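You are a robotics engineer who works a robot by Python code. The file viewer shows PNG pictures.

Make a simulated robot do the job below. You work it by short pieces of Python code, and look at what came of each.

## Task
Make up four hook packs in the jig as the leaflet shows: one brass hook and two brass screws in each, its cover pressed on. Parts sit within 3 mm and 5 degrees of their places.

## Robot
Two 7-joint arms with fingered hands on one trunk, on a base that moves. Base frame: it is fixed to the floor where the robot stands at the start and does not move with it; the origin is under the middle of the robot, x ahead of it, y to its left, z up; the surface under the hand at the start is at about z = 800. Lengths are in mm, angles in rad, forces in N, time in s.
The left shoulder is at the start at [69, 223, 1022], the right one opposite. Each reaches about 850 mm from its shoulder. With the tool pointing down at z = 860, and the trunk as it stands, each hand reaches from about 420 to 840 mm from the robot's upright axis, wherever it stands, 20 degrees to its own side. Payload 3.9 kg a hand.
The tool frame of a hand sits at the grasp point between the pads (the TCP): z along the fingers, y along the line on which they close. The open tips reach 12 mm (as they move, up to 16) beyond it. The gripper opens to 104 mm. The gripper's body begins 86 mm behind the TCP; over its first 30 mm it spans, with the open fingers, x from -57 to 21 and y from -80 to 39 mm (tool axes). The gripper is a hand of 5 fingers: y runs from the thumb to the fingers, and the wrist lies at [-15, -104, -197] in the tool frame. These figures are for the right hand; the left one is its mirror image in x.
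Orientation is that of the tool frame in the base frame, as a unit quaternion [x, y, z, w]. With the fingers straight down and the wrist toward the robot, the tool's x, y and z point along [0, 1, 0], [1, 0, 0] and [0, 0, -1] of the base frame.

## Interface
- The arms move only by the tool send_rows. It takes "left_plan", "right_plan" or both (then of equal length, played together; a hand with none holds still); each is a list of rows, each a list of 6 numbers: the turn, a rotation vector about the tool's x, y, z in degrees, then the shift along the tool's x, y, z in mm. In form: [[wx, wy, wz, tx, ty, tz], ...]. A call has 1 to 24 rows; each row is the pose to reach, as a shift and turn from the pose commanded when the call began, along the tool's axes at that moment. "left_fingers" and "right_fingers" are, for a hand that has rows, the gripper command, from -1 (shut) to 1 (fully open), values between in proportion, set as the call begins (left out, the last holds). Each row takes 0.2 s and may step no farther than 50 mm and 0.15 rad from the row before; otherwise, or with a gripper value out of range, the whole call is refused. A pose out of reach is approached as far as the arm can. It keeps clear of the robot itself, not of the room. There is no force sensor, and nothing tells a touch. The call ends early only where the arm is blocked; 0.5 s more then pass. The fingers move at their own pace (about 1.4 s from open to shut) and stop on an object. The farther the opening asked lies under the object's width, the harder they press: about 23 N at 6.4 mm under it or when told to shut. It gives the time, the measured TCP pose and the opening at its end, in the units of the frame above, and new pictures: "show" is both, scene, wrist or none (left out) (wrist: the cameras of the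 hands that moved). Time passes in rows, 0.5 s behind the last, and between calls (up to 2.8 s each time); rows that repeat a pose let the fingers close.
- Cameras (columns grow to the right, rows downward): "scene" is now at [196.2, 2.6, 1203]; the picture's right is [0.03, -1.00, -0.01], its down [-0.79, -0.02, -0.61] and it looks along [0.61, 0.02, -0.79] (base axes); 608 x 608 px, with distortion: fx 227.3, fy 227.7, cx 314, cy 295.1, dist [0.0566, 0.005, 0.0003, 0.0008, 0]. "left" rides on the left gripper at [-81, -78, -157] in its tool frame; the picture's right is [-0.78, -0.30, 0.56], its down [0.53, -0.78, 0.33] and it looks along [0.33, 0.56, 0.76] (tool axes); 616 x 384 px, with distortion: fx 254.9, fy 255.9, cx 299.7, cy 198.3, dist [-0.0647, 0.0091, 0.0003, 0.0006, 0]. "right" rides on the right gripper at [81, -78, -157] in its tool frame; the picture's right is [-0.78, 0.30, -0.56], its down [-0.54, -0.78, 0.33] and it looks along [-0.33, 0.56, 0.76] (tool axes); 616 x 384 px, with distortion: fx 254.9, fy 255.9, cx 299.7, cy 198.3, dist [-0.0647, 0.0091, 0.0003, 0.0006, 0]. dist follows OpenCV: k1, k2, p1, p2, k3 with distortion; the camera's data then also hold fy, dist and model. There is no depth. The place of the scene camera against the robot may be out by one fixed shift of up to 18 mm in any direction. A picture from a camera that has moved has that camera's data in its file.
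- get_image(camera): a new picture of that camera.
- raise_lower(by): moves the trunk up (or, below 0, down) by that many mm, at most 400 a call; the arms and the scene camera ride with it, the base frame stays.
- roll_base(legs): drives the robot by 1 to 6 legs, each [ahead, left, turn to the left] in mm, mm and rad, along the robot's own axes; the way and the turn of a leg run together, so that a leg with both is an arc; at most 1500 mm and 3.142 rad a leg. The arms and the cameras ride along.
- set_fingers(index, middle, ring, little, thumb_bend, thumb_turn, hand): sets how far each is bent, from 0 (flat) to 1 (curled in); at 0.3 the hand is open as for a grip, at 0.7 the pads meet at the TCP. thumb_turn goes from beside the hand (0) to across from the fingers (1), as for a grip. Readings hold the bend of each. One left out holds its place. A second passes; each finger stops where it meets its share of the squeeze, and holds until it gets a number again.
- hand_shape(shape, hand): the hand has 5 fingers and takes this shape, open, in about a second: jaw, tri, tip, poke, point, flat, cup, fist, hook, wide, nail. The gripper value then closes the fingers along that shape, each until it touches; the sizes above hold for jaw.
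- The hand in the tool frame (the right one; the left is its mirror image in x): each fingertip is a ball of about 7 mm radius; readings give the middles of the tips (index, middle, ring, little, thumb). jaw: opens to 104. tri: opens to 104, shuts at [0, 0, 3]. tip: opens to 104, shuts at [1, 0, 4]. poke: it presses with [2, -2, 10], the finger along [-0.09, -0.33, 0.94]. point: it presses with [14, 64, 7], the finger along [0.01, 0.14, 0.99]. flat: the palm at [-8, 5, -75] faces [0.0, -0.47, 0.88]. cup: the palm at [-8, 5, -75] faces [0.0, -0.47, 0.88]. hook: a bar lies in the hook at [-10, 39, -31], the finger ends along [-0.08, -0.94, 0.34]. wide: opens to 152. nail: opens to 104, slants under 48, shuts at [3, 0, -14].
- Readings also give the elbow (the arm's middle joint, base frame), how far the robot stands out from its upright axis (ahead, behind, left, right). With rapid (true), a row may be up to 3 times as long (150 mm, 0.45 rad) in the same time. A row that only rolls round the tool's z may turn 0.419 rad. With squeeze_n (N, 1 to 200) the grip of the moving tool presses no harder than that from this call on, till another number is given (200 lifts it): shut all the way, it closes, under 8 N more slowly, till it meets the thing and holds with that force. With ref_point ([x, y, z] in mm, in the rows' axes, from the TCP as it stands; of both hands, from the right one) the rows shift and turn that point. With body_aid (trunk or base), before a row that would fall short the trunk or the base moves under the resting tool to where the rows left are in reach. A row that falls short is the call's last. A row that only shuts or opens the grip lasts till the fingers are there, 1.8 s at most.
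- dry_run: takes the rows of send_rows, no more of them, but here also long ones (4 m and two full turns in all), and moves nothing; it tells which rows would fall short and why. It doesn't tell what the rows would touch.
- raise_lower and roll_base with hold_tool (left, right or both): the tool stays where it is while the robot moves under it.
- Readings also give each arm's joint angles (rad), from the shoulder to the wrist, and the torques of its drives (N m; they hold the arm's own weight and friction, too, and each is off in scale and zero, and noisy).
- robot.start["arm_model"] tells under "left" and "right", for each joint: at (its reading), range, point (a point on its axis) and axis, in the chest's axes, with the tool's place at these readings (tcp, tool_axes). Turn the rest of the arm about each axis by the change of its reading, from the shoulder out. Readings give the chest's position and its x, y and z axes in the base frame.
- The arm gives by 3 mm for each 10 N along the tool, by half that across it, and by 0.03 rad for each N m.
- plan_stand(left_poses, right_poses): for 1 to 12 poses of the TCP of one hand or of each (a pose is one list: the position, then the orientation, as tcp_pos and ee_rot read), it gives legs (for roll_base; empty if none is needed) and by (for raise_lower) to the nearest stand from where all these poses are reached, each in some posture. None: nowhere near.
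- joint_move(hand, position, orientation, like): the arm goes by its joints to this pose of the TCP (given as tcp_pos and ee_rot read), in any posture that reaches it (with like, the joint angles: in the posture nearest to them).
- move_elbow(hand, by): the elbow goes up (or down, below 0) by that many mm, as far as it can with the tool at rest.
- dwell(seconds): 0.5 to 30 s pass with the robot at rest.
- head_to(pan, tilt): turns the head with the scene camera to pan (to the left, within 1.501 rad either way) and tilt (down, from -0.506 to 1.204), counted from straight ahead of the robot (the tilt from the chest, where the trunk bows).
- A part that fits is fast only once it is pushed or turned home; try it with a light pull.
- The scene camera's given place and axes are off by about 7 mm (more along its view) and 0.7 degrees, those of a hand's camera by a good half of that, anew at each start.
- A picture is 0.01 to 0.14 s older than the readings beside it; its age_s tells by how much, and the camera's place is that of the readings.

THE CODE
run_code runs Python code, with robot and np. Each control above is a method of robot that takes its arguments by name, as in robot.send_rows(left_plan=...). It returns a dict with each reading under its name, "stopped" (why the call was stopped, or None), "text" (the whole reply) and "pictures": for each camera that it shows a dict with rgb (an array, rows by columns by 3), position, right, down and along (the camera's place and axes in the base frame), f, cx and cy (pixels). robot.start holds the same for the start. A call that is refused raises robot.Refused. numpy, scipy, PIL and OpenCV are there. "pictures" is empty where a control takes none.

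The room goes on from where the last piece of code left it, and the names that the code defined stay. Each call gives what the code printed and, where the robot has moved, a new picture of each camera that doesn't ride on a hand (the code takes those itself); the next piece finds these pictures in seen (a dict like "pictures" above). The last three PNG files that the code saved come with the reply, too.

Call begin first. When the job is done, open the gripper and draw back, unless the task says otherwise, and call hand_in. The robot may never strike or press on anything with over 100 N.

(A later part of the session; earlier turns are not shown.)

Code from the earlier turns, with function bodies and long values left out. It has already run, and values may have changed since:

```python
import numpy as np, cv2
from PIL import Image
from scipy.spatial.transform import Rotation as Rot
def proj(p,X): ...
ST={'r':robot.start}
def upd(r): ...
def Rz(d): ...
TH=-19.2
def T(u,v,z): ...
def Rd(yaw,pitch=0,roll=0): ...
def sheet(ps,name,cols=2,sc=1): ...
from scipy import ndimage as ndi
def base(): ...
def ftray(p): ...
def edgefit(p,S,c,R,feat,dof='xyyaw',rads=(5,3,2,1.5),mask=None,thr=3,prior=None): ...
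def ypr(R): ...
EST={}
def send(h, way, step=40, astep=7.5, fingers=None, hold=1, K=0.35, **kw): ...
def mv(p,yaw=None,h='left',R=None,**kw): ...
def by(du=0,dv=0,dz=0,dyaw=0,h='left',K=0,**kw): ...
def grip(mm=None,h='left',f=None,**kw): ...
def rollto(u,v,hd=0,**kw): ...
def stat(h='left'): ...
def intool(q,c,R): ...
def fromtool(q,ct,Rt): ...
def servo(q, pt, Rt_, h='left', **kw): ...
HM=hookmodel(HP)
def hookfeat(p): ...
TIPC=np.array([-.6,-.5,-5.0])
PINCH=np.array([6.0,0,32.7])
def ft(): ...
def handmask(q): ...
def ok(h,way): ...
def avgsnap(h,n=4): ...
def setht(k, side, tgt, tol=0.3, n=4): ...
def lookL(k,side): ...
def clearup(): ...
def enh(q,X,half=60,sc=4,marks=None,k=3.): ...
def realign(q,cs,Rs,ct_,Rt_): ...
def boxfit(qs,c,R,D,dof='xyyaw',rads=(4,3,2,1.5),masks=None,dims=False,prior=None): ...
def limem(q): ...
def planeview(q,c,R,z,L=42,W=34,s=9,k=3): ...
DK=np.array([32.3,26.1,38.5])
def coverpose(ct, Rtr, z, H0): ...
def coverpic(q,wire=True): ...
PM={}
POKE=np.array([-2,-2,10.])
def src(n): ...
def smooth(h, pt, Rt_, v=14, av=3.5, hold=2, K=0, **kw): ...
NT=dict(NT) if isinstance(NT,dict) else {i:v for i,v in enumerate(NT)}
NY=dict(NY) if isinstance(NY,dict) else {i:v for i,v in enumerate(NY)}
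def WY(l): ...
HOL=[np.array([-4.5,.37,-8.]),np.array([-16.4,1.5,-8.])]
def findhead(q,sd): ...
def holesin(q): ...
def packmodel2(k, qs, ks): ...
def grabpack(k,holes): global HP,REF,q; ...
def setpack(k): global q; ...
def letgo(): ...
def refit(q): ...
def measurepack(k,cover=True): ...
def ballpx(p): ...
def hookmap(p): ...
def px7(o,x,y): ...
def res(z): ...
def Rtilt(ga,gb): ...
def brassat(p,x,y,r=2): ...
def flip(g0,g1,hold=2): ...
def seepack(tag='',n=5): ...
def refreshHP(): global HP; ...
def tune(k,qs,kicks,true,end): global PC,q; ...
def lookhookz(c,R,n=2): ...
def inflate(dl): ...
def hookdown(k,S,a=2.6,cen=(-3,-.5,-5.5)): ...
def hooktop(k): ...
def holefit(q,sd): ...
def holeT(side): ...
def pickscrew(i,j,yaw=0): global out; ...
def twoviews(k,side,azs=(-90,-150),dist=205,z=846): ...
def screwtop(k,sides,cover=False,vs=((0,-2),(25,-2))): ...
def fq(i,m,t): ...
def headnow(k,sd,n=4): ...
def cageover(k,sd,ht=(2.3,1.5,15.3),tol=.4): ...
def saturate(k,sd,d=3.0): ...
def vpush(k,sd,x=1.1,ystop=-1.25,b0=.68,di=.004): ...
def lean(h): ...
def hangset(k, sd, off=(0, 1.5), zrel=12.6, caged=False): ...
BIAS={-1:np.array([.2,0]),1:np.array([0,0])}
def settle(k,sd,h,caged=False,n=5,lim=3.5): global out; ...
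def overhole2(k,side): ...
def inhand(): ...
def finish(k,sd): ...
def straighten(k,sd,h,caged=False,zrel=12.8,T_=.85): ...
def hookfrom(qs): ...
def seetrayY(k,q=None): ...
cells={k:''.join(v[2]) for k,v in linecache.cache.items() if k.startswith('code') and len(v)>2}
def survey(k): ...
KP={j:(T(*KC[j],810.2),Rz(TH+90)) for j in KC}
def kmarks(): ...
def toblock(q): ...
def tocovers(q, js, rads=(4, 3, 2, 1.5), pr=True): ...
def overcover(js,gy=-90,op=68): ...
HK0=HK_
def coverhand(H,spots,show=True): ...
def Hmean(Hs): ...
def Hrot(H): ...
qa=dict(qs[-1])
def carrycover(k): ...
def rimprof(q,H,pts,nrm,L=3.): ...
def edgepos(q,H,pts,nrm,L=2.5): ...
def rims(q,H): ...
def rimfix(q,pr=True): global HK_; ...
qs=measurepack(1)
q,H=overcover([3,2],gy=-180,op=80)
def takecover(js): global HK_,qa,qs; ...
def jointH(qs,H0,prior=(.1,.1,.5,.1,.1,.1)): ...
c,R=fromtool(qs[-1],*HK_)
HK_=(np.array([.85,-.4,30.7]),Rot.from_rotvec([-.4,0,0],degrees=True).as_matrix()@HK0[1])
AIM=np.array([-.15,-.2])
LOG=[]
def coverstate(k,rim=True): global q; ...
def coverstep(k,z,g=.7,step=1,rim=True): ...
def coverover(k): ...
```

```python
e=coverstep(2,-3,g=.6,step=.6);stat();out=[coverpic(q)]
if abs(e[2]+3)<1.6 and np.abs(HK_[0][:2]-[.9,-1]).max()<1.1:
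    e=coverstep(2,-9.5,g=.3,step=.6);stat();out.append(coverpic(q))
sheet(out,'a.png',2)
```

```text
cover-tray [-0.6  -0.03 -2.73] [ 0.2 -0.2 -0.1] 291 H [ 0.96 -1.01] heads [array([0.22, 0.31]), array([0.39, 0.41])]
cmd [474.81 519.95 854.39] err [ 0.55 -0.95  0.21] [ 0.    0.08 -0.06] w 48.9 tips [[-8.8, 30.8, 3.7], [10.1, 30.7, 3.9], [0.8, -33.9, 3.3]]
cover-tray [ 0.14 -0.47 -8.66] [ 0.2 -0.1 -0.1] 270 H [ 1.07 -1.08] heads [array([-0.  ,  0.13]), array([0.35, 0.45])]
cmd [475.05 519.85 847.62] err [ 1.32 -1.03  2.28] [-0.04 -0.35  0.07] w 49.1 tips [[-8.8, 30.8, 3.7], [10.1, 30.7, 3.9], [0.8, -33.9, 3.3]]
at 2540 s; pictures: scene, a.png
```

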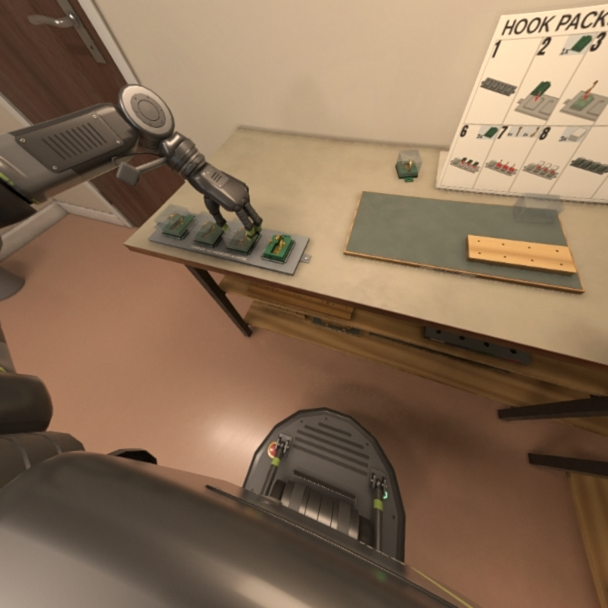

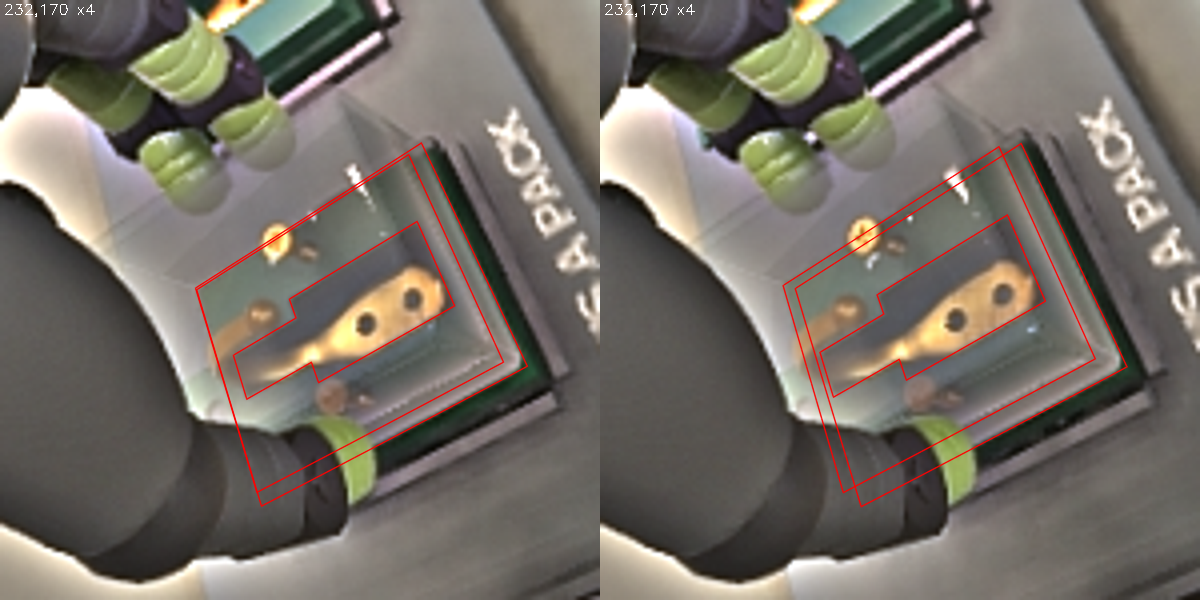

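```python
by(dz=-1.6,step=.4,hold=2);e=coverstate(2);stat()
grip(53,squeeze_n=2);by(hold=1);coverstate(2,False);grip(64);coverstate(2,False);out=[coverpic(q,False)];by(dz=20,step=4);by(dz=25,step=10);coverstate(2,False)
upd(robot.hand_shape(shape='poke',hand='left'))
def presscover2(k,depths=(2,4,6,8),yaw=-60):
    global q
    def look():
        global q
        q=avgsnap('left',4);q['hm']=handmask(q);m=ndi.binary_dilation((hookfeat(q)>.5)|q['hm'],iterations=1)
        ct,Rtr,st=edgefit(q,PM[k],T(*NT[k],826),Rz(TH+NY[k]),ftray(q),mask=m,rads=(4,3,2,1.5),dof='xy',thr=1.2)
        q['ct'],q['Rtr'],st=edgefit(q,PM[k],ct,Rtr,ftray(q),mask=m,rads=(2,1.5,1.5),dof='xyzyaw',thr=1.2);LOG.append(q)
        return (q['tcp']+q['Rt']@POKE-q['ct']-[0,0,28.5])@q['Rtr'],[findhead(q,sd).round(2) for sd in (1,-1)]
    Rt=Rd(yaw);top=T(*NT[k],854.5)
    send('left',[(top+[0,0,25]-Rt@POKE,Rt)],hold=2)
    print(*look());servo(q,q['ct']+[0,0,28.5+4]-Rt@POKE,Rt,step=6,hold=2)
    print(*look());servo(q,q['ct']+[0,0,28.5+2]-Rt@POKE,Rt,step=1,hold=2);e,h=look();print(e,h);d0=-e[2]
    for d_ in depths:
        by(dz=-(d_-d0),step=.6,hold=3);d0=d_;e,h=look()
        print(' pressed',d_,'tip',e,'reading give %.1f'%ST['err'][0][2],h)
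    im=coverpic(q,False);by(dz=d0+3,step=1);by(dz=25,step=10);print(*look());return im
out.append(presscover2(2));sheet(out,'a.png',2)
```

```text
cover-tray [  0.08  -0.35 -10.79] [ 0.2 -0.2 -0.1] 259 H [ 1.08 -1.07] heads [array([0.03, 0.04]), array([0.22, 0.43])]
cmd [475.05 519.85 846.02] err [ 0.88 -0.97  1.38] [-0.06 -0.24  0.18] w 49.1 tips [[-8.8, 30.8, 3.7], [7.8, 30.8, 4.1], [0.8, -33.9, 3.3]]
cover-tray [ -0.09  -0.31 -10.97] [ 0.2 -0.2 -0.1] 258 H [ 1.08 -1.07] heads [array([0.03, 0.06]), array([0.23, 0.4 ])]
cover-tray [ -0.05  -0.35 -10.91] [ 0.2 -0.2 -0.1] 260 H [ 1.08 -1.07] heads [array([0.11, 0.05]), array([0.28, 0.41])]
cover-tray [ 0.06 -1.28 34.16] [ 0.2 -0.3 -0.1] 348 H [ 1.08 -1.07] heads [array([0.11, 0.07]), array([0.25, 0.41])]
[ 1.71 -1.32 24.6 ] [array([0.13, 0.15]), array([0.33, 0.67])]
[-0.7  -0.22  4.08] [array([0.17, 0.15]), array([0.45, 0.45])]
[0.61 0.   1.9 ] [array([0.13, 0.16]), array([0.46, 0.42])]
 pressed 2 tip [1.4  0.88 0.39] reading give 1.1 [array([0.12, 0.18]), array([0.26, 0.44])]
 pressed 4 tip [1.46 0.37 0.07] reading give 4.0 [array([0.12, 0.11]), array([0.35, 0.35])]
 pressed 6 tip [1.08 0.34 0.45] reading give 6.4 [array([-0.03,  0.08]), array([0.09, 0.43])]
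 pressed 8 tip [ 2.82 -1.57 -0.35] reading give 7.1 [array([-0.04,  0.22]), array([0.1 , 0.58])]
[ 1.41  1.1  27.32] [array([0.38, 1.19]), array([0.39, 1.65])]
at 2564 s; pictures: scene, a.png
```

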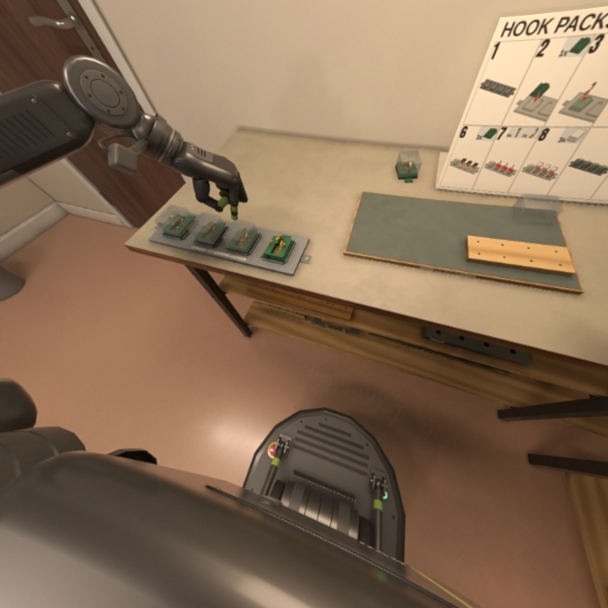

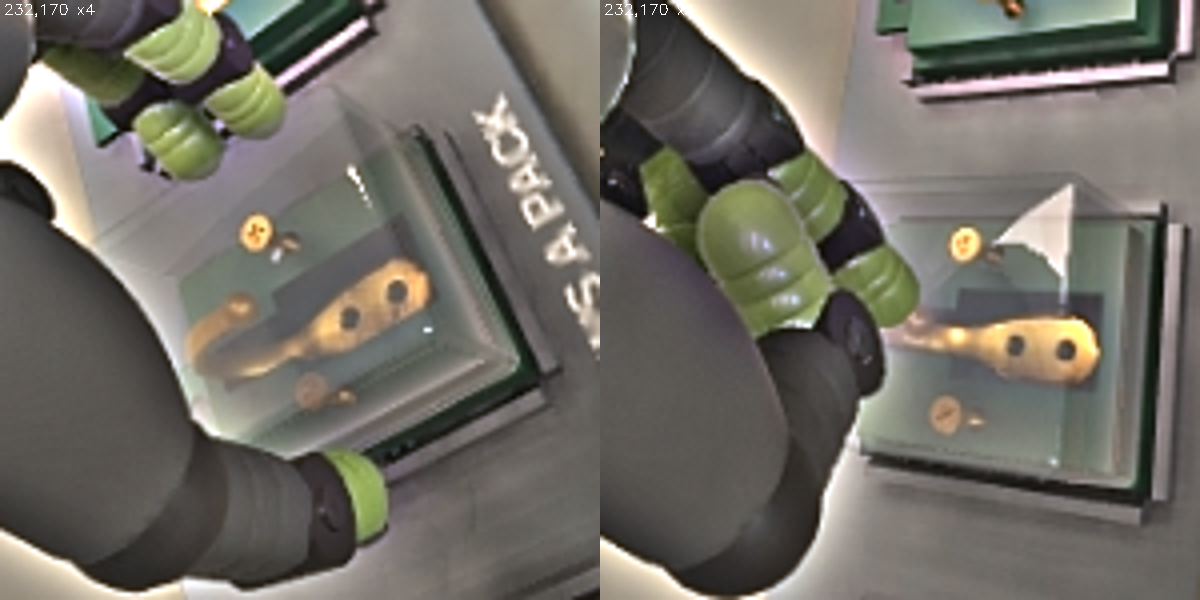

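```python
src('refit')
by(dz=15,step=10);upd(robot.hand_shape(shape='tri',hand='left'));grip(30)
clearup();mv((540,NT[2][1]-50,910),-45);rollto(-20,NT[2][1]-188)
qs=measurepack(2);QM2=qs
```

```text
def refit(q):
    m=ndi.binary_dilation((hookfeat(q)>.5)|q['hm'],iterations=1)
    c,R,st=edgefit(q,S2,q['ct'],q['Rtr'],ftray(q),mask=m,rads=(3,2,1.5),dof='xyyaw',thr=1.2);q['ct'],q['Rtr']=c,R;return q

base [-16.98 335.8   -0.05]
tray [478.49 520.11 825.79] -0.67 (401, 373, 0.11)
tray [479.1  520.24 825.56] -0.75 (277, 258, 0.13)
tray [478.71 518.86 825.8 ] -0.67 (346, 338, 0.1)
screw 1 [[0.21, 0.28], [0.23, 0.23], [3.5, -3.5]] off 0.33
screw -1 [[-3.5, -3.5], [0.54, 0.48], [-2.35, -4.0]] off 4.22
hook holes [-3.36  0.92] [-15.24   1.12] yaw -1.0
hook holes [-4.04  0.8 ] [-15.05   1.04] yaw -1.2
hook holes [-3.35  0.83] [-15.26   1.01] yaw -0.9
at 2577 s; pictures: scene, a.png
```

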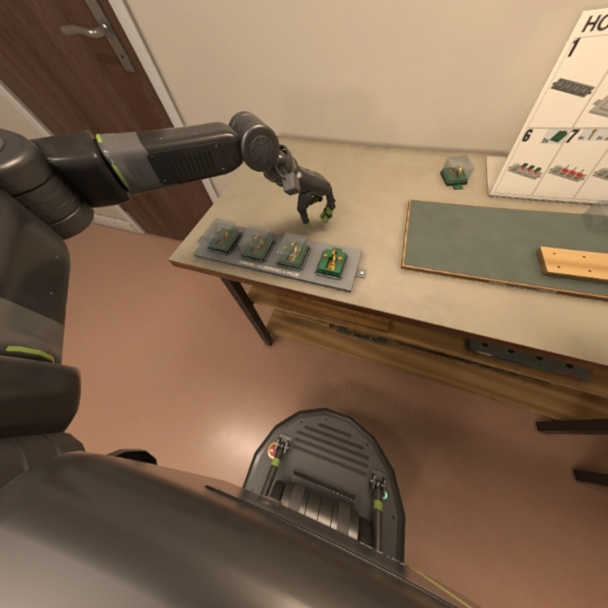

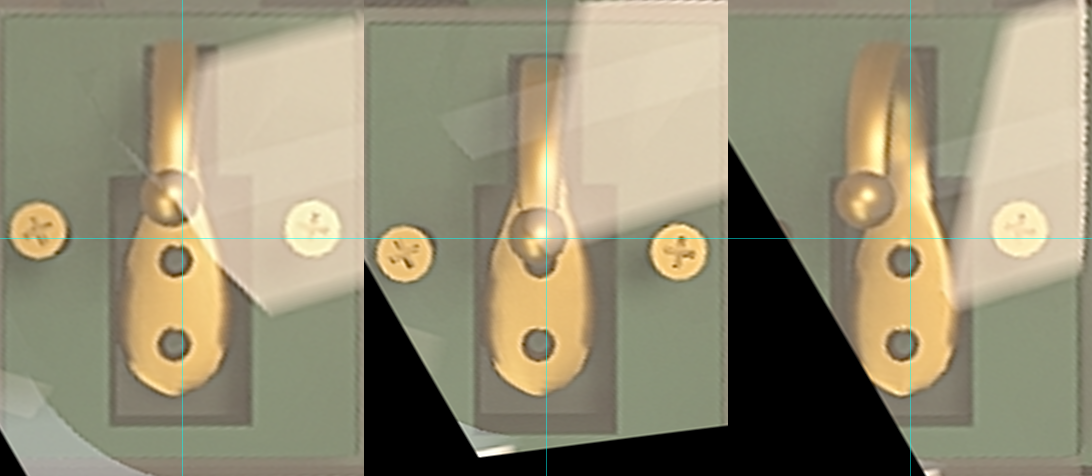

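```python
clearup();mv((540,NT[3][1]-30,910),-20);rollto(-20,NT[3][1]-188)
mv((NT[3][0],NT[3][1]+20,905),33)
cageover(3,1);q=headnow(3,1);print('head',q['h'])
h=settle(3,1,[.62,-.35],n=1,lim=.6);print(h)
```

```text
base [-22.83 231.89   0.18]
  setht 2 [ 2.52  1.61 14.87]
head [ 0.77 -0.52]
  target [ 0.6 -0.4] path [[0.7, 0.2], [0.3, 0.3], [0.3, -0.8]] z 12.4 -> released [-1.48 -0.06] lean 3.9
[-1.48 -0.06]
at 2604 s; pictures: scene, a.png
```

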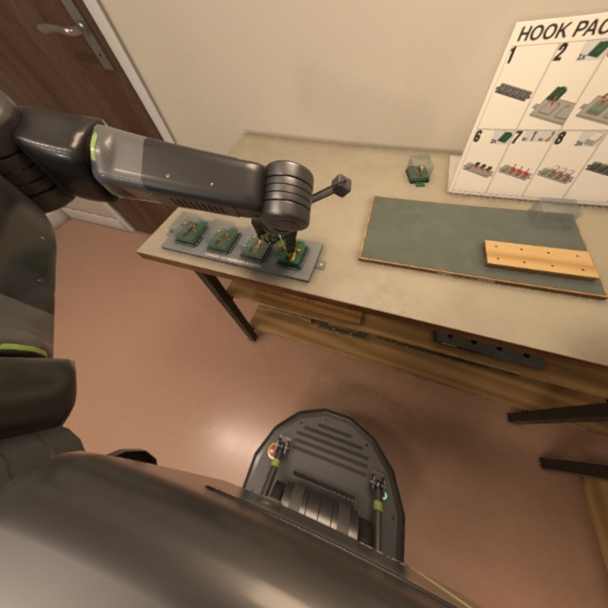

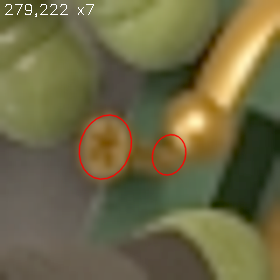

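```python
h=settle(3,1,h,n=5,lim=.8);print(h)
```

```text
target [ 0.8 -0.1] path [[-0.4, 0.5], [0.6, -0.5], [1.2, -0.2]] z 12.6 -> released [-1.41 -0.06] lean 3.6
  target [ 0.8 -0.1] path [[0.8, -0.6], [0.8, -0.5]] z 13.3 -> released [ 0.72 -0.63] lean 0.2
[ 0.72 -0.63]
at 2627 s; pictures: scene, a.png
```

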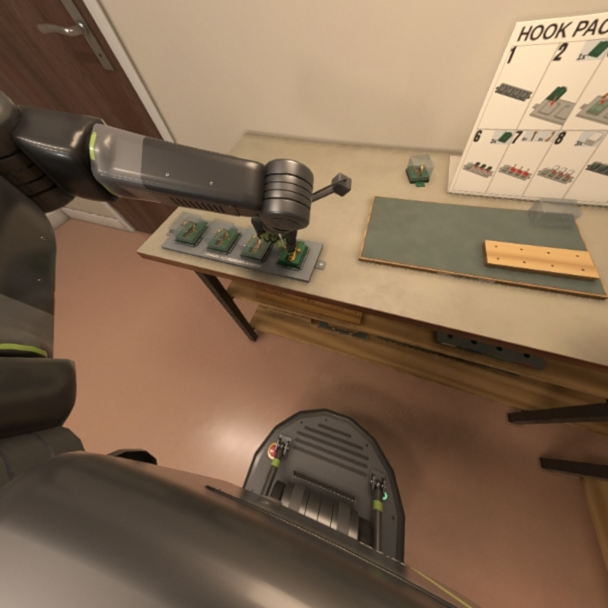

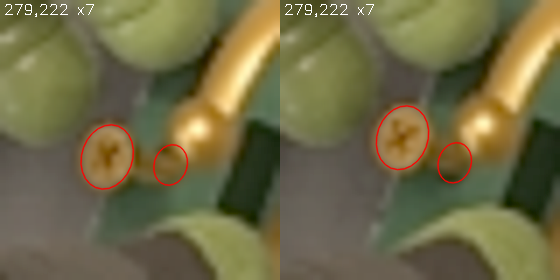

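```python
clearup();qs,o=screwtop(3,(1,-1),vs=((0,-2),(15,-2))); hookfrom(qs)
```

```text
tray [477.6  425.44 825.55] -0.77 (158, 153, 0.08)
tray [478.49 425.35 825.29] -0.79 (145, 139, 0.08)
screw 3 1 [[0.79, -1.15], [0.72, -1.16]] z 12.2 lean 2.4 (square hole) 3.2 (round)
screw 3 -1 [[0.23, -0.03], [0.19, -0.05]] z 11.9 lean 0.0 (square hole) 0.0 (round)
hook holes [-2.51  0.2 ] [-14.35   1.61] yaw -6.8 off a 2.75
hook holes [-2.37  0.2 ] [-14.26   1.61] yaw -6.8 off a 2.84
at 2634 s; pictures: scene, b.png
```

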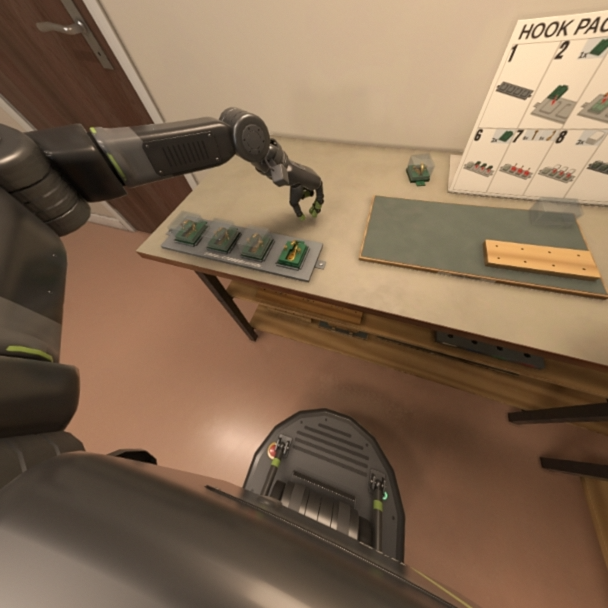

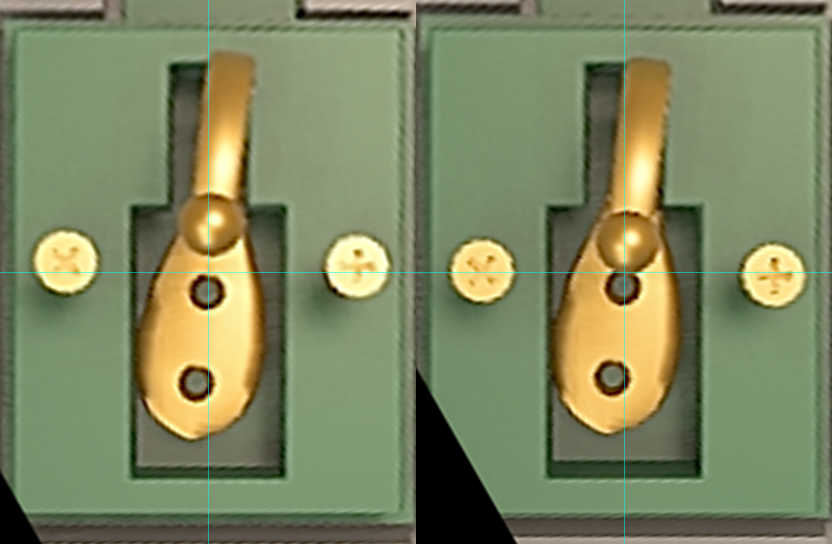

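```python
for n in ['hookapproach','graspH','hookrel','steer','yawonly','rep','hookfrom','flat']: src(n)
for k_ in ['code183','code184','code185','code186','code187']:
    print('-----',k_); print(cells[k_][-600:])
print(PINCH,TIPC);print(np.array(HM[0] if isinstance(HM,tuple) else HM).shape if not isinstance(HM,list) else len(HM))
```

```text
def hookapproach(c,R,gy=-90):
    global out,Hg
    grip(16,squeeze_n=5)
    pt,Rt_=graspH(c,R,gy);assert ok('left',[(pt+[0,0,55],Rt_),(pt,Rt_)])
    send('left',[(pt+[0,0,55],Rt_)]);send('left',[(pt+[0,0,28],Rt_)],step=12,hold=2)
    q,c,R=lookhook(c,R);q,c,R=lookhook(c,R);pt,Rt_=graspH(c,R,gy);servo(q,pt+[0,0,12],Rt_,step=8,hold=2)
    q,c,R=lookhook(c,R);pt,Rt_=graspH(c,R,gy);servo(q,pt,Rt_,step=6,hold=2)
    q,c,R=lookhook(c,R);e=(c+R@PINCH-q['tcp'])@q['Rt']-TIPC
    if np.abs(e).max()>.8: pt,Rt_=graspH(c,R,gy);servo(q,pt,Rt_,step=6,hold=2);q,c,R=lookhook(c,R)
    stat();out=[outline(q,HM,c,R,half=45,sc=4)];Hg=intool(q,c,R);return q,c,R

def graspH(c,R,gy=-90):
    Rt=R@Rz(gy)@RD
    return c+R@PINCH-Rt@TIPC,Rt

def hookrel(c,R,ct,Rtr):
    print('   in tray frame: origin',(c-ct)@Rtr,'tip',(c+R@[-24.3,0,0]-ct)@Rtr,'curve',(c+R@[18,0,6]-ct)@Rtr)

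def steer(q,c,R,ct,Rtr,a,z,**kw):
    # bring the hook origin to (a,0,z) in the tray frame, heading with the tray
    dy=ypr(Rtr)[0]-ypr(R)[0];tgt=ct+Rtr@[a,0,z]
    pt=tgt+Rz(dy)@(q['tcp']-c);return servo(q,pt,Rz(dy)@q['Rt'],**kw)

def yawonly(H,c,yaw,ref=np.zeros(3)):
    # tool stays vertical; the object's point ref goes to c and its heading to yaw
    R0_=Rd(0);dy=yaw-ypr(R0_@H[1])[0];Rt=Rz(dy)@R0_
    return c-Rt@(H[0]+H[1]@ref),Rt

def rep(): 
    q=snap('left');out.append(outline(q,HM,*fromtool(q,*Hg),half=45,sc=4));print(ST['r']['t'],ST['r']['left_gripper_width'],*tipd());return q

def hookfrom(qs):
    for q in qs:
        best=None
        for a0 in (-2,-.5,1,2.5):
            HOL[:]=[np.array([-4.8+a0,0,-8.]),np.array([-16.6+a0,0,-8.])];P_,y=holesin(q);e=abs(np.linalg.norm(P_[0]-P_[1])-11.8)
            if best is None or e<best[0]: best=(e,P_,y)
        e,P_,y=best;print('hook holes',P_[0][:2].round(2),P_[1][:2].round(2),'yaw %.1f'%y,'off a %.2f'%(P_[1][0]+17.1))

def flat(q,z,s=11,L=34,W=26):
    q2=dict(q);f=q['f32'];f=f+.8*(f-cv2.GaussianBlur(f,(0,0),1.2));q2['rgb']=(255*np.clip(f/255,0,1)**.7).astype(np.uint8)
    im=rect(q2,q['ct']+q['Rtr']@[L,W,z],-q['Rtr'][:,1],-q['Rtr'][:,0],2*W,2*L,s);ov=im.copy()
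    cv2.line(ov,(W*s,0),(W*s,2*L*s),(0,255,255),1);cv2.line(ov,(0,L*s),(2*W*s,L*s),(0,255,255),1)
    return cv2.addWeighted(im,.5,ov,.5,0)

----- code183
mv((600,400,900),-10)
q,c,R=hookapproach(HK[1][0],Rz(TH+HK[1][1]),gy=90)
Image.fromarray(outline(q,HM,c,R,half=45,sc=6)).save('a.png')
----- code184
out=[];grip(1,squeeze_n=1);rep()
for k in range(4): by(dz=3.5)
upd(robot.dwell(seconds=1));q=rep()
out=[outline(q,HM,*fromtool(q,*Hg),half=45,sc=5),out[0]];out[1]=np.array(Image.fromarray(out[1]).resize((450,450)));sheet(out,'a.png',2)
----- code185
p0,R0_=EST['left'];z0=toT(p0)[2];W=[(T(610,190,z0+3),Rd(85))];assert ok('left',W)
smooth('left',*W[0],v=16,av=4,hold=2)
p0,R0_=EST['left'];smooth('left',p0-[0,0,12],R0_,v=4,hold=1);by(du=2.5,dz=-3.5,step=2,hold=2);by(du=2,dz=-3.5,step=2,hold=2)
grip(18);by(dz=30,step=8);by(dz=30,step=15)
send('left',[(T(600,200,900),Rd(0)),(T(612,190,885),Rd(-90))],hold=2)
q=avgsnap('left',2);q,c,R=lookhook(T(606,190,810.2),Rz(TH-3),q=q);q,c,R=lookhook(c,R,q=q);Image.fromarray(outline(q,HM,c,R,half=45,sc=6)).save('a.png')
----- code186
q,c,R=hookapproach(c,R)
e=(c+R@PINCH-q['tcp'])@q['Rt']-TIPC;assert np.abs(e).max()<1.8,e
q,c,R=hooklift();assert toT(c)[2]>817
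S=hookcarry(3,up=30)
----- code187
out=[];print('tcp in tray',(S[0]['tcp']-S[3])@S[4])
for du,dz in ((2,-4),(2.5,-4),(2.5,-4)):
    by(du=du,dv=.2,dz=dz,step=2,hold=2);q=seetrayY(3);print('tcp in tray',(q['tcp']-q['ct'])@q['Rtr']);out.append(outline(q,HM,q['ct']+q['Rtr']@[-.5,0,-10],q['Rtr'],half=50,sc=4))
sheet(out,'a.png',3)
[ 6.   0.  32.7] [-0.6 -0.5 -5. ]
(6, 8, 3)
at 2634 s; pictures: none, as the robot has not moved
```

```python
def cageover(k,sd,ht=(2.3,1.5,15.3),tol=.4,yaw=30):
    fq(.645,.645,.63);Rt=Rd(yaw*sd);hole=T(*NT[k],826)+Rz(TH+NY[k])@holeT(sd);pt=hole-Rt@np.array([ht[0],ht[1],45]);pc=EST['left'][0]
    send('left',[(np.r_[pc[:2],max(pc[2],890)],EST['left'][1]),(np.r_[pt[:2],890],Rt),(pt,Rt)],step=30,hold=2)
    for z in (28,ht[2]):
        q=seetrayY(k);servo(q,q['ct']+q['Rtr']@holeT(sd)-Rt@np.array([ht[0],ht[1],z]),Rt,step=5,hold=2)
    setht(k,sd,ht,tol=tol,n=5)
cageover(3,1);q=headnow(3,1);print('head',q['h']);BIAS[1]=np.array([.76,-1.15])-q['h'];print(BIAS)
h=np.array([.4,-.1]);out=[]
for i in range(4):
    q=straighten(3,1,h,T_=.5);h=q['h'];out.append(q['im'])
    if np.abs(h).max()<.72: break
    h=np.where(np.abs(h)>1.2,h,np.clip(h,-.3,.3))
sheet(out,'a.png',len(out));print(q['h'])
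```

```text
setht 3 [ 2.25  1.6  14.97]
head [ 0.9  -0.56]
{-1: array([0.2, 0. ]), 1: array([-0.14, -0.59])}
  target [ 0.4 -0.1] path [[0.1, 0.2]] z 13.0 -> released [-1.58 -1.23] lean 5.2
  target [0.5 0.5] path [[-0.6, 0.1], [-0.1, 0.3], [-0.0, 0.4], [0.9, -0.2], [0.6, -0.5], [0.4, 1.1]] z 12.9 -> released [-2.01 -1.65] lean 8.1
  target [0.5 0.5] path [[-0.2, 0.1], [0.5, 0.3]] z 13.2 -> released [-2.02 -1.61] lean 8.0
  target [0.5 0.5] path [[-0.4, 0.4], [-0.3, 0.3], [0.4, 0.7]] z 12.4 -> released [-2.  -1.7] lean 8.2
[-2.  -1.7]
at 2685 s; pictures: scene, a.png
```

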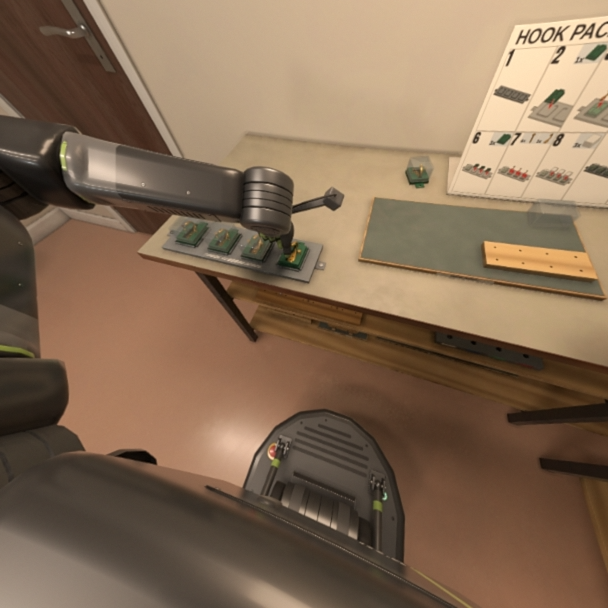

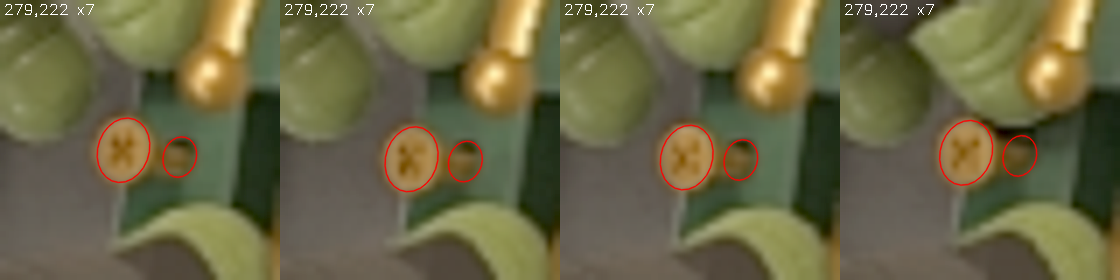

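```python
print(ft());q,ht,hp_=lookL(3,1)
by(dz=1.5,step=1,hold=1);fq(.645,.645,.63);print(ft())
h=np.array([-2,-1.7]);out=[]
for i in range(4):
    q=straighten(3,1,h,T_=1.0,zrel=13.1);h=q['h'];out.append(q['im'])
    if lean(h)[0]<3: break
sheet(out,'a.png',len(out));print(q['h'])
```

```text
[[ -6.    6.4   3.4]
 [ 10.7  15.2   4.2]
 [ 25.1  -6.6 -54.4]
 [ 36.7  -7.9 -60.9]
 [ -0.3 -16.9   3.1]]
hole in tool [ 1.11  1.32 12.28] head px [296.9  242.88] 70.3
[[ -6.2   9.6   4.2]
 [ 10.7  15.2   4.2]
 [ 25.1  -6.6 -54.4]
 [ 36.7  -7.9 -60.9]
 [ -0.3 -16.9   3.1]]
  target [1. 1.] path [[0.5, 0.4], [1.1, 0.7], [0.6, 1.6], [1.3, 1.2]] z 12.9 -> released [-2.31 -2.11] lean 10.6
  target [1. 1.] path [[0.4, 0.6], [0.9, 1.0]] z 13.0 -> released [-2.23 -1.93] lean 9.8
  target [1. 1.] path [[0.2, -0.1], [1.0, 1.4]] z 13.3 -> released [0.12 0.02] lean 0.0
[0.12 0.02]
at 2722 s; pictures: scene, a.png
```

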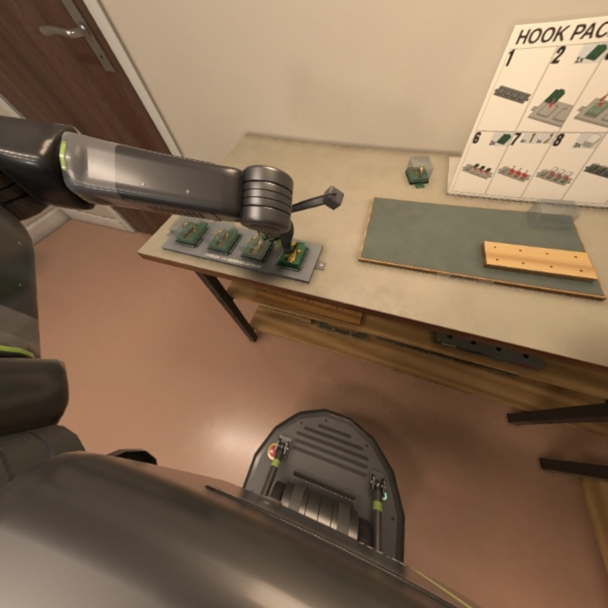

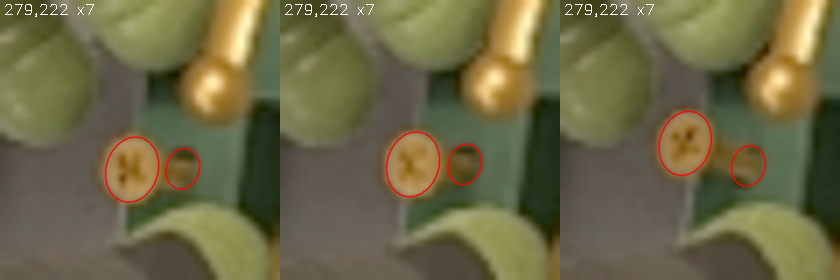

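```python
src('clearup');clearup();qs,o=screwtop(3,(1,-1),vs=((0,-2),(15,-2))); hookfrom(qs);QS3=qs
```

```text
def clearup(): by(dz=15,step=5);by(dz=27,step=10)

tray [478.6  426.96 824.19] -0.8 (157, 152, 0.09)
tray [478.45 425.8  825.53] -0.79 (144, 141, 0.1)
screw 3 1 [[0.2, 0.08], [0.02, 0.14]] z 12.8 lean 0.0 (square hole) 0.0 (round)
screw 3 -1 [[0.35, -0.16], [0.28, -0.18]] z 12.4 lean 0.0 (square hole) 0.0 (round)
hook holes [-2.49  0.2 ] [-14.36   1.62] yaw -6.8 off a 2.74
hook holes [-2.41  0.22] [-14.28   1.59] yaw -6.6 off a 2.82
at 2729 s; pictures: scene, b.png
```

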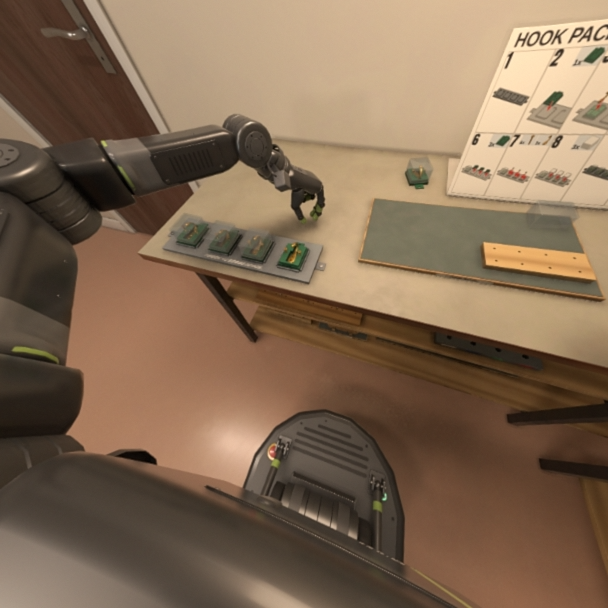

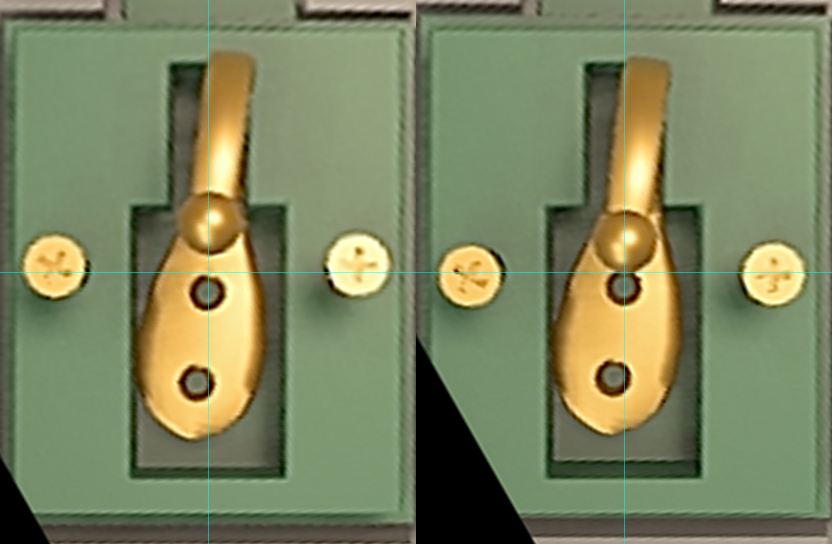

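```python
by(dz=50,step=15);upd(robot.hand_shape(shape='poke',hand='left'));print(ft())
TC=np.array([-2.3,0,3.2]);RtN=Rd(-60)
def tipstate(k):
    global q
    q=seetrayY(k,avgsnap('left',4));t=(q['tcp']+q['Rt']@TC-q['ct'])@q['Rtr'];P_,y=holesin(q);HOL[:]=[np.r_[P_[0][:2],-8.],np.r_[P_[1][:2],-8.]]
    print('tip',t,'holes',P_[0][:2].round(2),P_[1][:2].round(2),'yaw %.1f'%y,'heads',[findhead(q,sd).round(2) for sd in (1,-1)]);return t,P_,y
def tipto(k,t,step=2):
    servo(q,q['ct']+q['Rtr']@np.array(t,float)-RtN@TC,RtN,step=step,hold=2);return tipstate(k)
HOL[:]=[np.array([-2.45,.2,-8.]),np.array([-14.3,1.6,-8.])]
pt=T(*NT[3],826)+Rz(TH+NY[3])@[40,-3,45]-RtN@TC
send('left',[(pt,RtN)],step=20,hold=2);tipstate(3);tipto(3,(39,-3,20),5);tipto(3,(37,-3,10.5),3);t,P_,y=tipto(3,(35,-3,10.5),1)
Image.fromarray(enh(q,q['ct']+q['Rtr']@[10,0,5],55,6,None,1)).save('a.png')
```

```text
[[ -1.9   2.2   3.2]
 [  9.   -3.5 -42.5]
 [ 24.3  -8.5 -48.7]
 [ 38.2  -7.4 -56.7]
 [-11.7   0.6 -36.2]]
tip [40.67 -2.15 44.59] holes [-6.37 -1.93] [-15.79  -0.98] yaw -5.7 heads [array([-0.01,  0.  ]), array([0.14, 0.16])]
tip [38.02 -3.86 20.59] holes [-14.88  -1.87] [-15.96  -0.98] yaw -39.2 heads [array([ 0.12, -0.06]), array([0.3 , 0.01])]
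tip [36.82 -3.11 10.72] holes [-16.34  -0.9 ] [-16.61  -0.79] yaw -21.3 heads [array([ 0.26, -0.07]), array([ 0.34, -0.03])]
tip [34.98 -3.14  9.42] holes [-17.21  -0.28] [-17.21  -0.28] yaw 0.0 heads [array([ 0.09, -0.05]), array([ 0.39, -0.01])]
at 2737 s; pictures: scene, a.png
```

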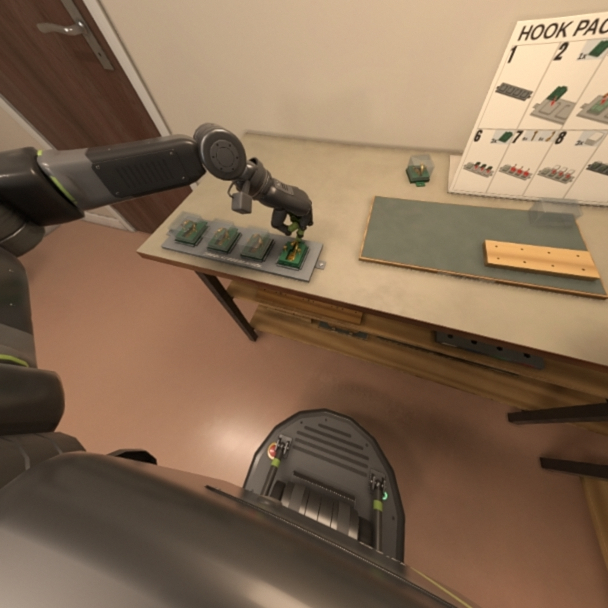

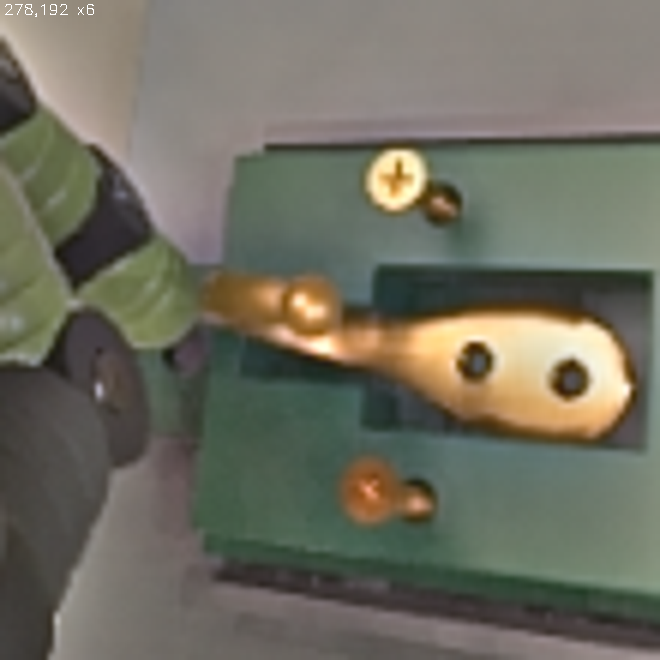

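```python
def darkholes(q,guess):
    F=q['f32'][...,0];o=[]
    for g in guess:
        g=np.array(g[:2],float)
        for it in range(4):
            A,B=np.meshgrid(np.arange(-3.4,3.41,.2),np.arange(-3.4,3.41,.2));m=np.hypot(A,B)<3.4
            P=np.c_[g[0]+A[m],g[1]+B[m],np.full(m.sum(),-7.)];uv=proj(q,P@q['Rtr'].T+q['ct']);v=ndi.map_coordinates(F,[uv[:,1],uv[:,0]],order=1)
            w=np.clip(.5*(v.min()+np.percentile(v,70))-v,0,None);g=(P[:,:2]*w[:,None]).sum(0)/w.sum()
        o.append(g)
    d=o[0]-o[1];return o,np.degrees(np.arctan2(d[1],d[0]))
GH=[np.array([-2.45,.2]),np.array([-14.3,1.6])]
def tipstate(k):
    global q,GH
    q=seetrayY(k,avgsnap('left',4));t=(q['tcp']+q['Rt']@TC-q['ct'])@q['Rtr'];GH,y=darkholes(q,GH)
    print('tip',t,'holes',GH[0].round(2),GH[1].round(2),'yaw %.1f'%y,'heads',[findhead(q,sd).round(2) for sd in (1,-1)]);return t,GH,y
t,P0,y0=tipstate(3)
for a in (33.8,33,32.2):
    t,P_,y=tipto(3,(a,-3,10.3),.4)
    if P_[1][0]<P0[1][0]-.3: break
Image.fromarray(enh(q,q['ct']+q['Rtr']@[10,0,5],55,6,None,1)).save('a.png')
```

```text
tip [34.99 -3.15  9.39] holes [-2.89  0.44] [-14.62   1.76] yaw -6.4 heads [array([ 0.08, -0.06]), array([ 0.37, -0.  ])]
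tip [34.12 -2.54 11.51] holes [-2.86  0.38] [-14.66   1.7 ] yaw -6.4 heads [array([ 0.09, -0.13]), array([ 0.37, -0.07])]
tip [33.24 -2.73  9.92] holes [-2.88  0.43] [-14.82   1.81] yaw -6.6 heads [array([ 0.13, -0.06]), array([ 0.24, -0.02])]
tip [31.97 -2.77  9.92] holes [-4.04  0.47] [-16.     1.82] yaw -6.5 heads [array([0.32, 0.08]), array([ 0.26, -0.05])]
at 2741 s; pictures: scene, a.png
```

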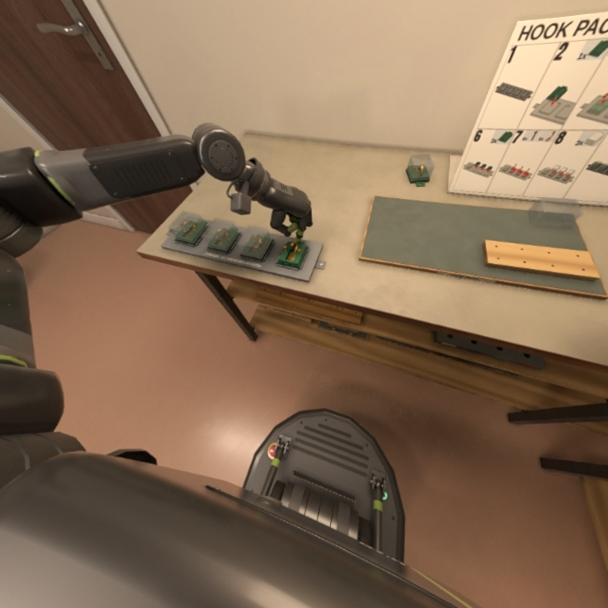

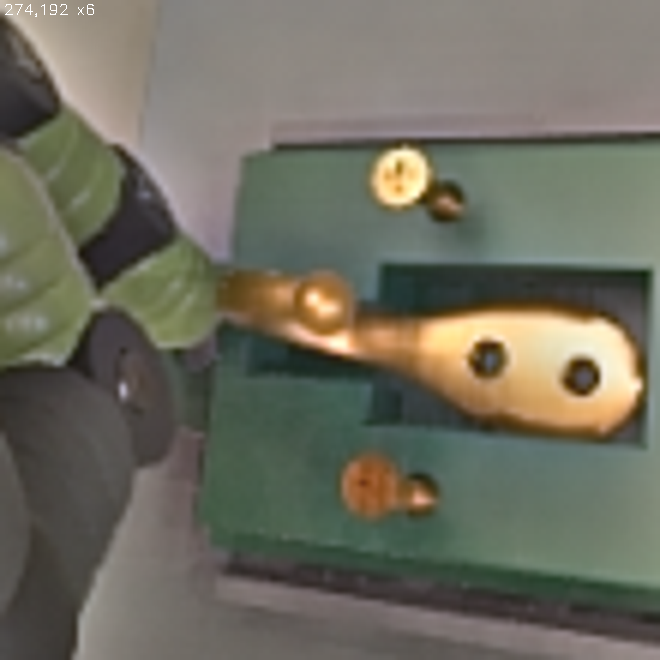

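```python
t,P_,y=tipto(3,(t[0]-1.0,t[1]+1.7,10.2),.3)
if y<-1.5 and P_[1][0]>-18: t,P_,y=tipto(3,(t[0]-.8,t[1]+min(1.7,-y*.5),10.2),.3)
Image.fromarray(enh(q,q['ct']+q['Rtr']@[10,0,5],55,6,None,1)).save('a.png')
```

```text
tip [30.38 -1.1  10.71] holes [-5.49  0.62] [-17.35   1.69] yaw -5.2 heads [array([0.28, 0.06]), array([ 0.37, -0.09])]
tip [30.02  0.59 10.87] holes [-5.4   0.55] [-17.37   1.66] yaw -5.3 heads [array([ 0.45, -0.01]), array([ 0.45, -0.17])]
at 2744 s; pictures: scene, a.png
```

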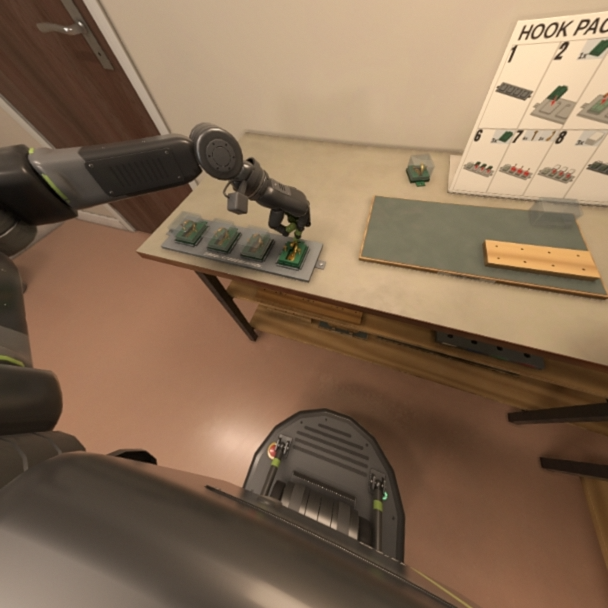

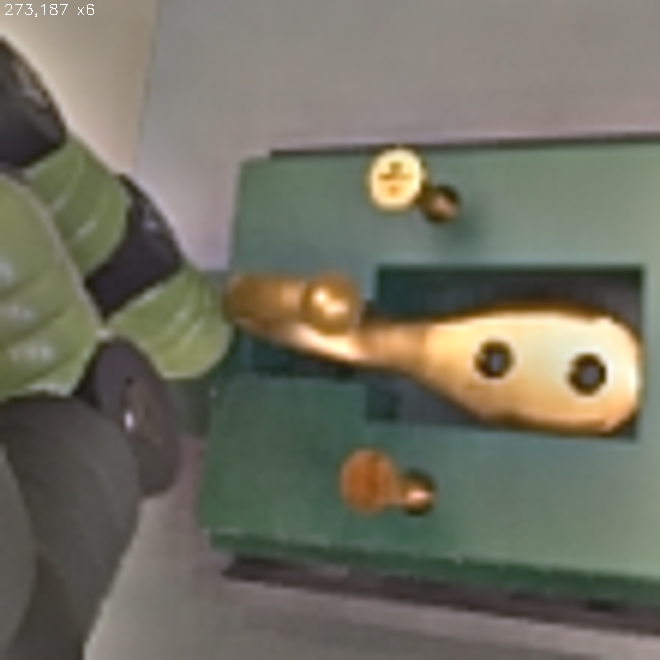

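```python
tipto(3,(35,.5,11),1.5);tipto(3,(35,-15.5,11),4);t,P_,y=tipto(3,(22,-15,10.5),3);y0=y
b=-13.2
for i in range(7):
    t,P_,y=tipto(3,(22,b,10.2),.4)
    if y>-1.6: break
    b=t[1]+(min(1.1,-y*.4) if y>y0+.4 else 1.1)
Image.fromarray(enh(q,q['ct']+q['Rtr']@[10,0,5],55,6,None,1)).save('a.png')
```

```text
tip [34.73  0.08 10.41] holes [-5.4   0.53] [-17.26   1.61] yaw -5.2 heads [array([0.43, 0.24]), array([ 0.4 , -0.15])]
tip [ 35.86 -15.25   8.32] holes [-5.89  0.82] [-17.49   1.91] yaw -5.3 heads [array([-0.26,  0.07]), array([-0.16,  0.55])]
tip [ 23.   -15.21  11.21] holes [-6.22  0.81] [-17.63   1.96] yaw -5.7 heads [array([-0.25,  0.19]), array([-0.06,  0.47])]
tip [ 21.32 -12.97   9.21] holes [-6.47  1.03] [-17.66   2.12] yaw -5.6 heads [array([-0.4 ,  0.11]), array([-0.32,  0.67])]
tip [ 22.38 -11.53  10.53] holes [-5.97  1.08] [-17.53   2.  ] yaw -4.6 heads [array([-0.16,  0.03]), array([-0.03,  0.55])]
tip [ 22.51 -11.08  10.79] holes [-6.07  1.01] [-17.51   2.  ] yaw -4.9 heads [array([-0.12, -0.01]), array([-0.08,  0.38])]
tip [20.62 -9.16 10.12] holes [-6.17  1.46] [-17.7    1.71] yaw -1.2 heads [array([-0.07,  0.06]), array([-0.05,  0.24])]
at 2754 s; pictures: scene, a.png
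```

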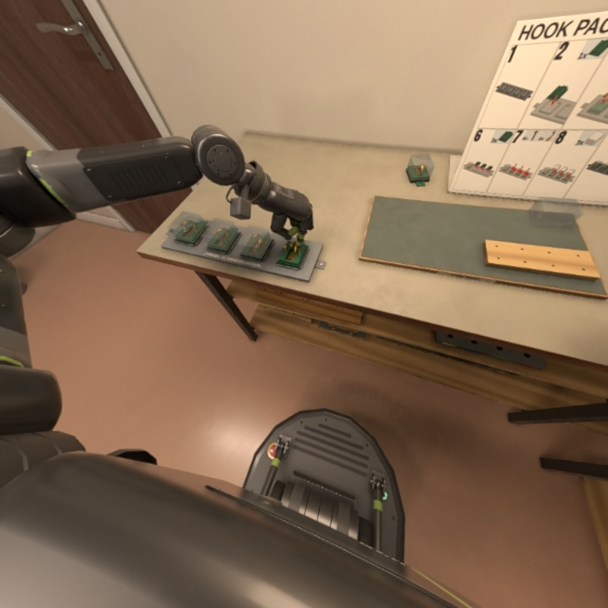

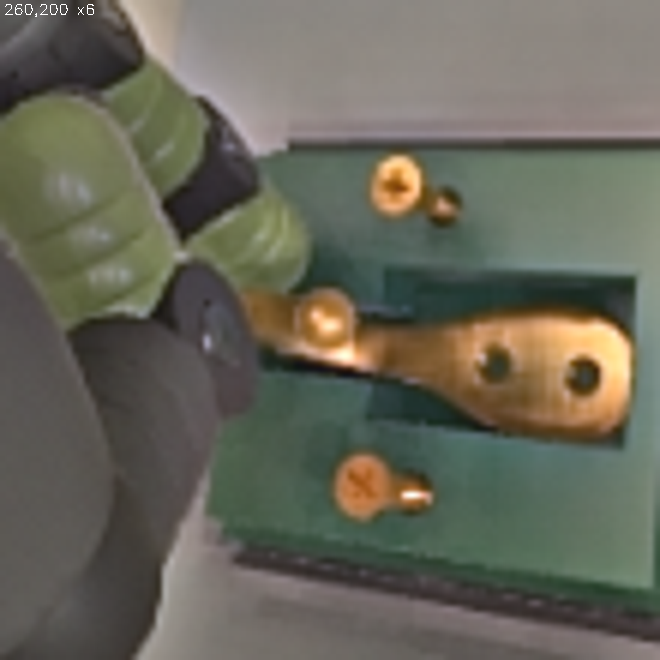

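```python
by(du=1,dv=-3.5,dz=1,step=1,hold=0);by(du=3,dz=20,step=5);by(dz=35,step=12)
upd(robot.hand_shape(shape='tri',hand='left'));grip(30)
qs,o=screwtop(3,(1,-1),vs=((0,-2),(15,-2))); hookfrom(qs);QS3=qs
```

```text
tray [478.06 426.14 823.85] -0.77 (168, 160, 0.1)
tray [477.54 426.42 824.4 ] -0.79 (156, 150, 0.08)
screw 3 1 [[0.31, 0.16], [0.21, 0.21]] z 12.5 lean 0.0 (square hole) 0.0 (round)
screw 3 -1 [[0.3, -0.13], [0.25, -0.08]] z 12.1 lean 0.0 (square hole) 0.0 (round)
hook holes [-5.19  0.74] [-17.11   1.32] yaw -2.8 off a -0.01
hook holes [-5.08  0.76] [-17.01   1.31] yaw -2.7 off a 0.09
at 2764 s; pictures: scene, b.png
```

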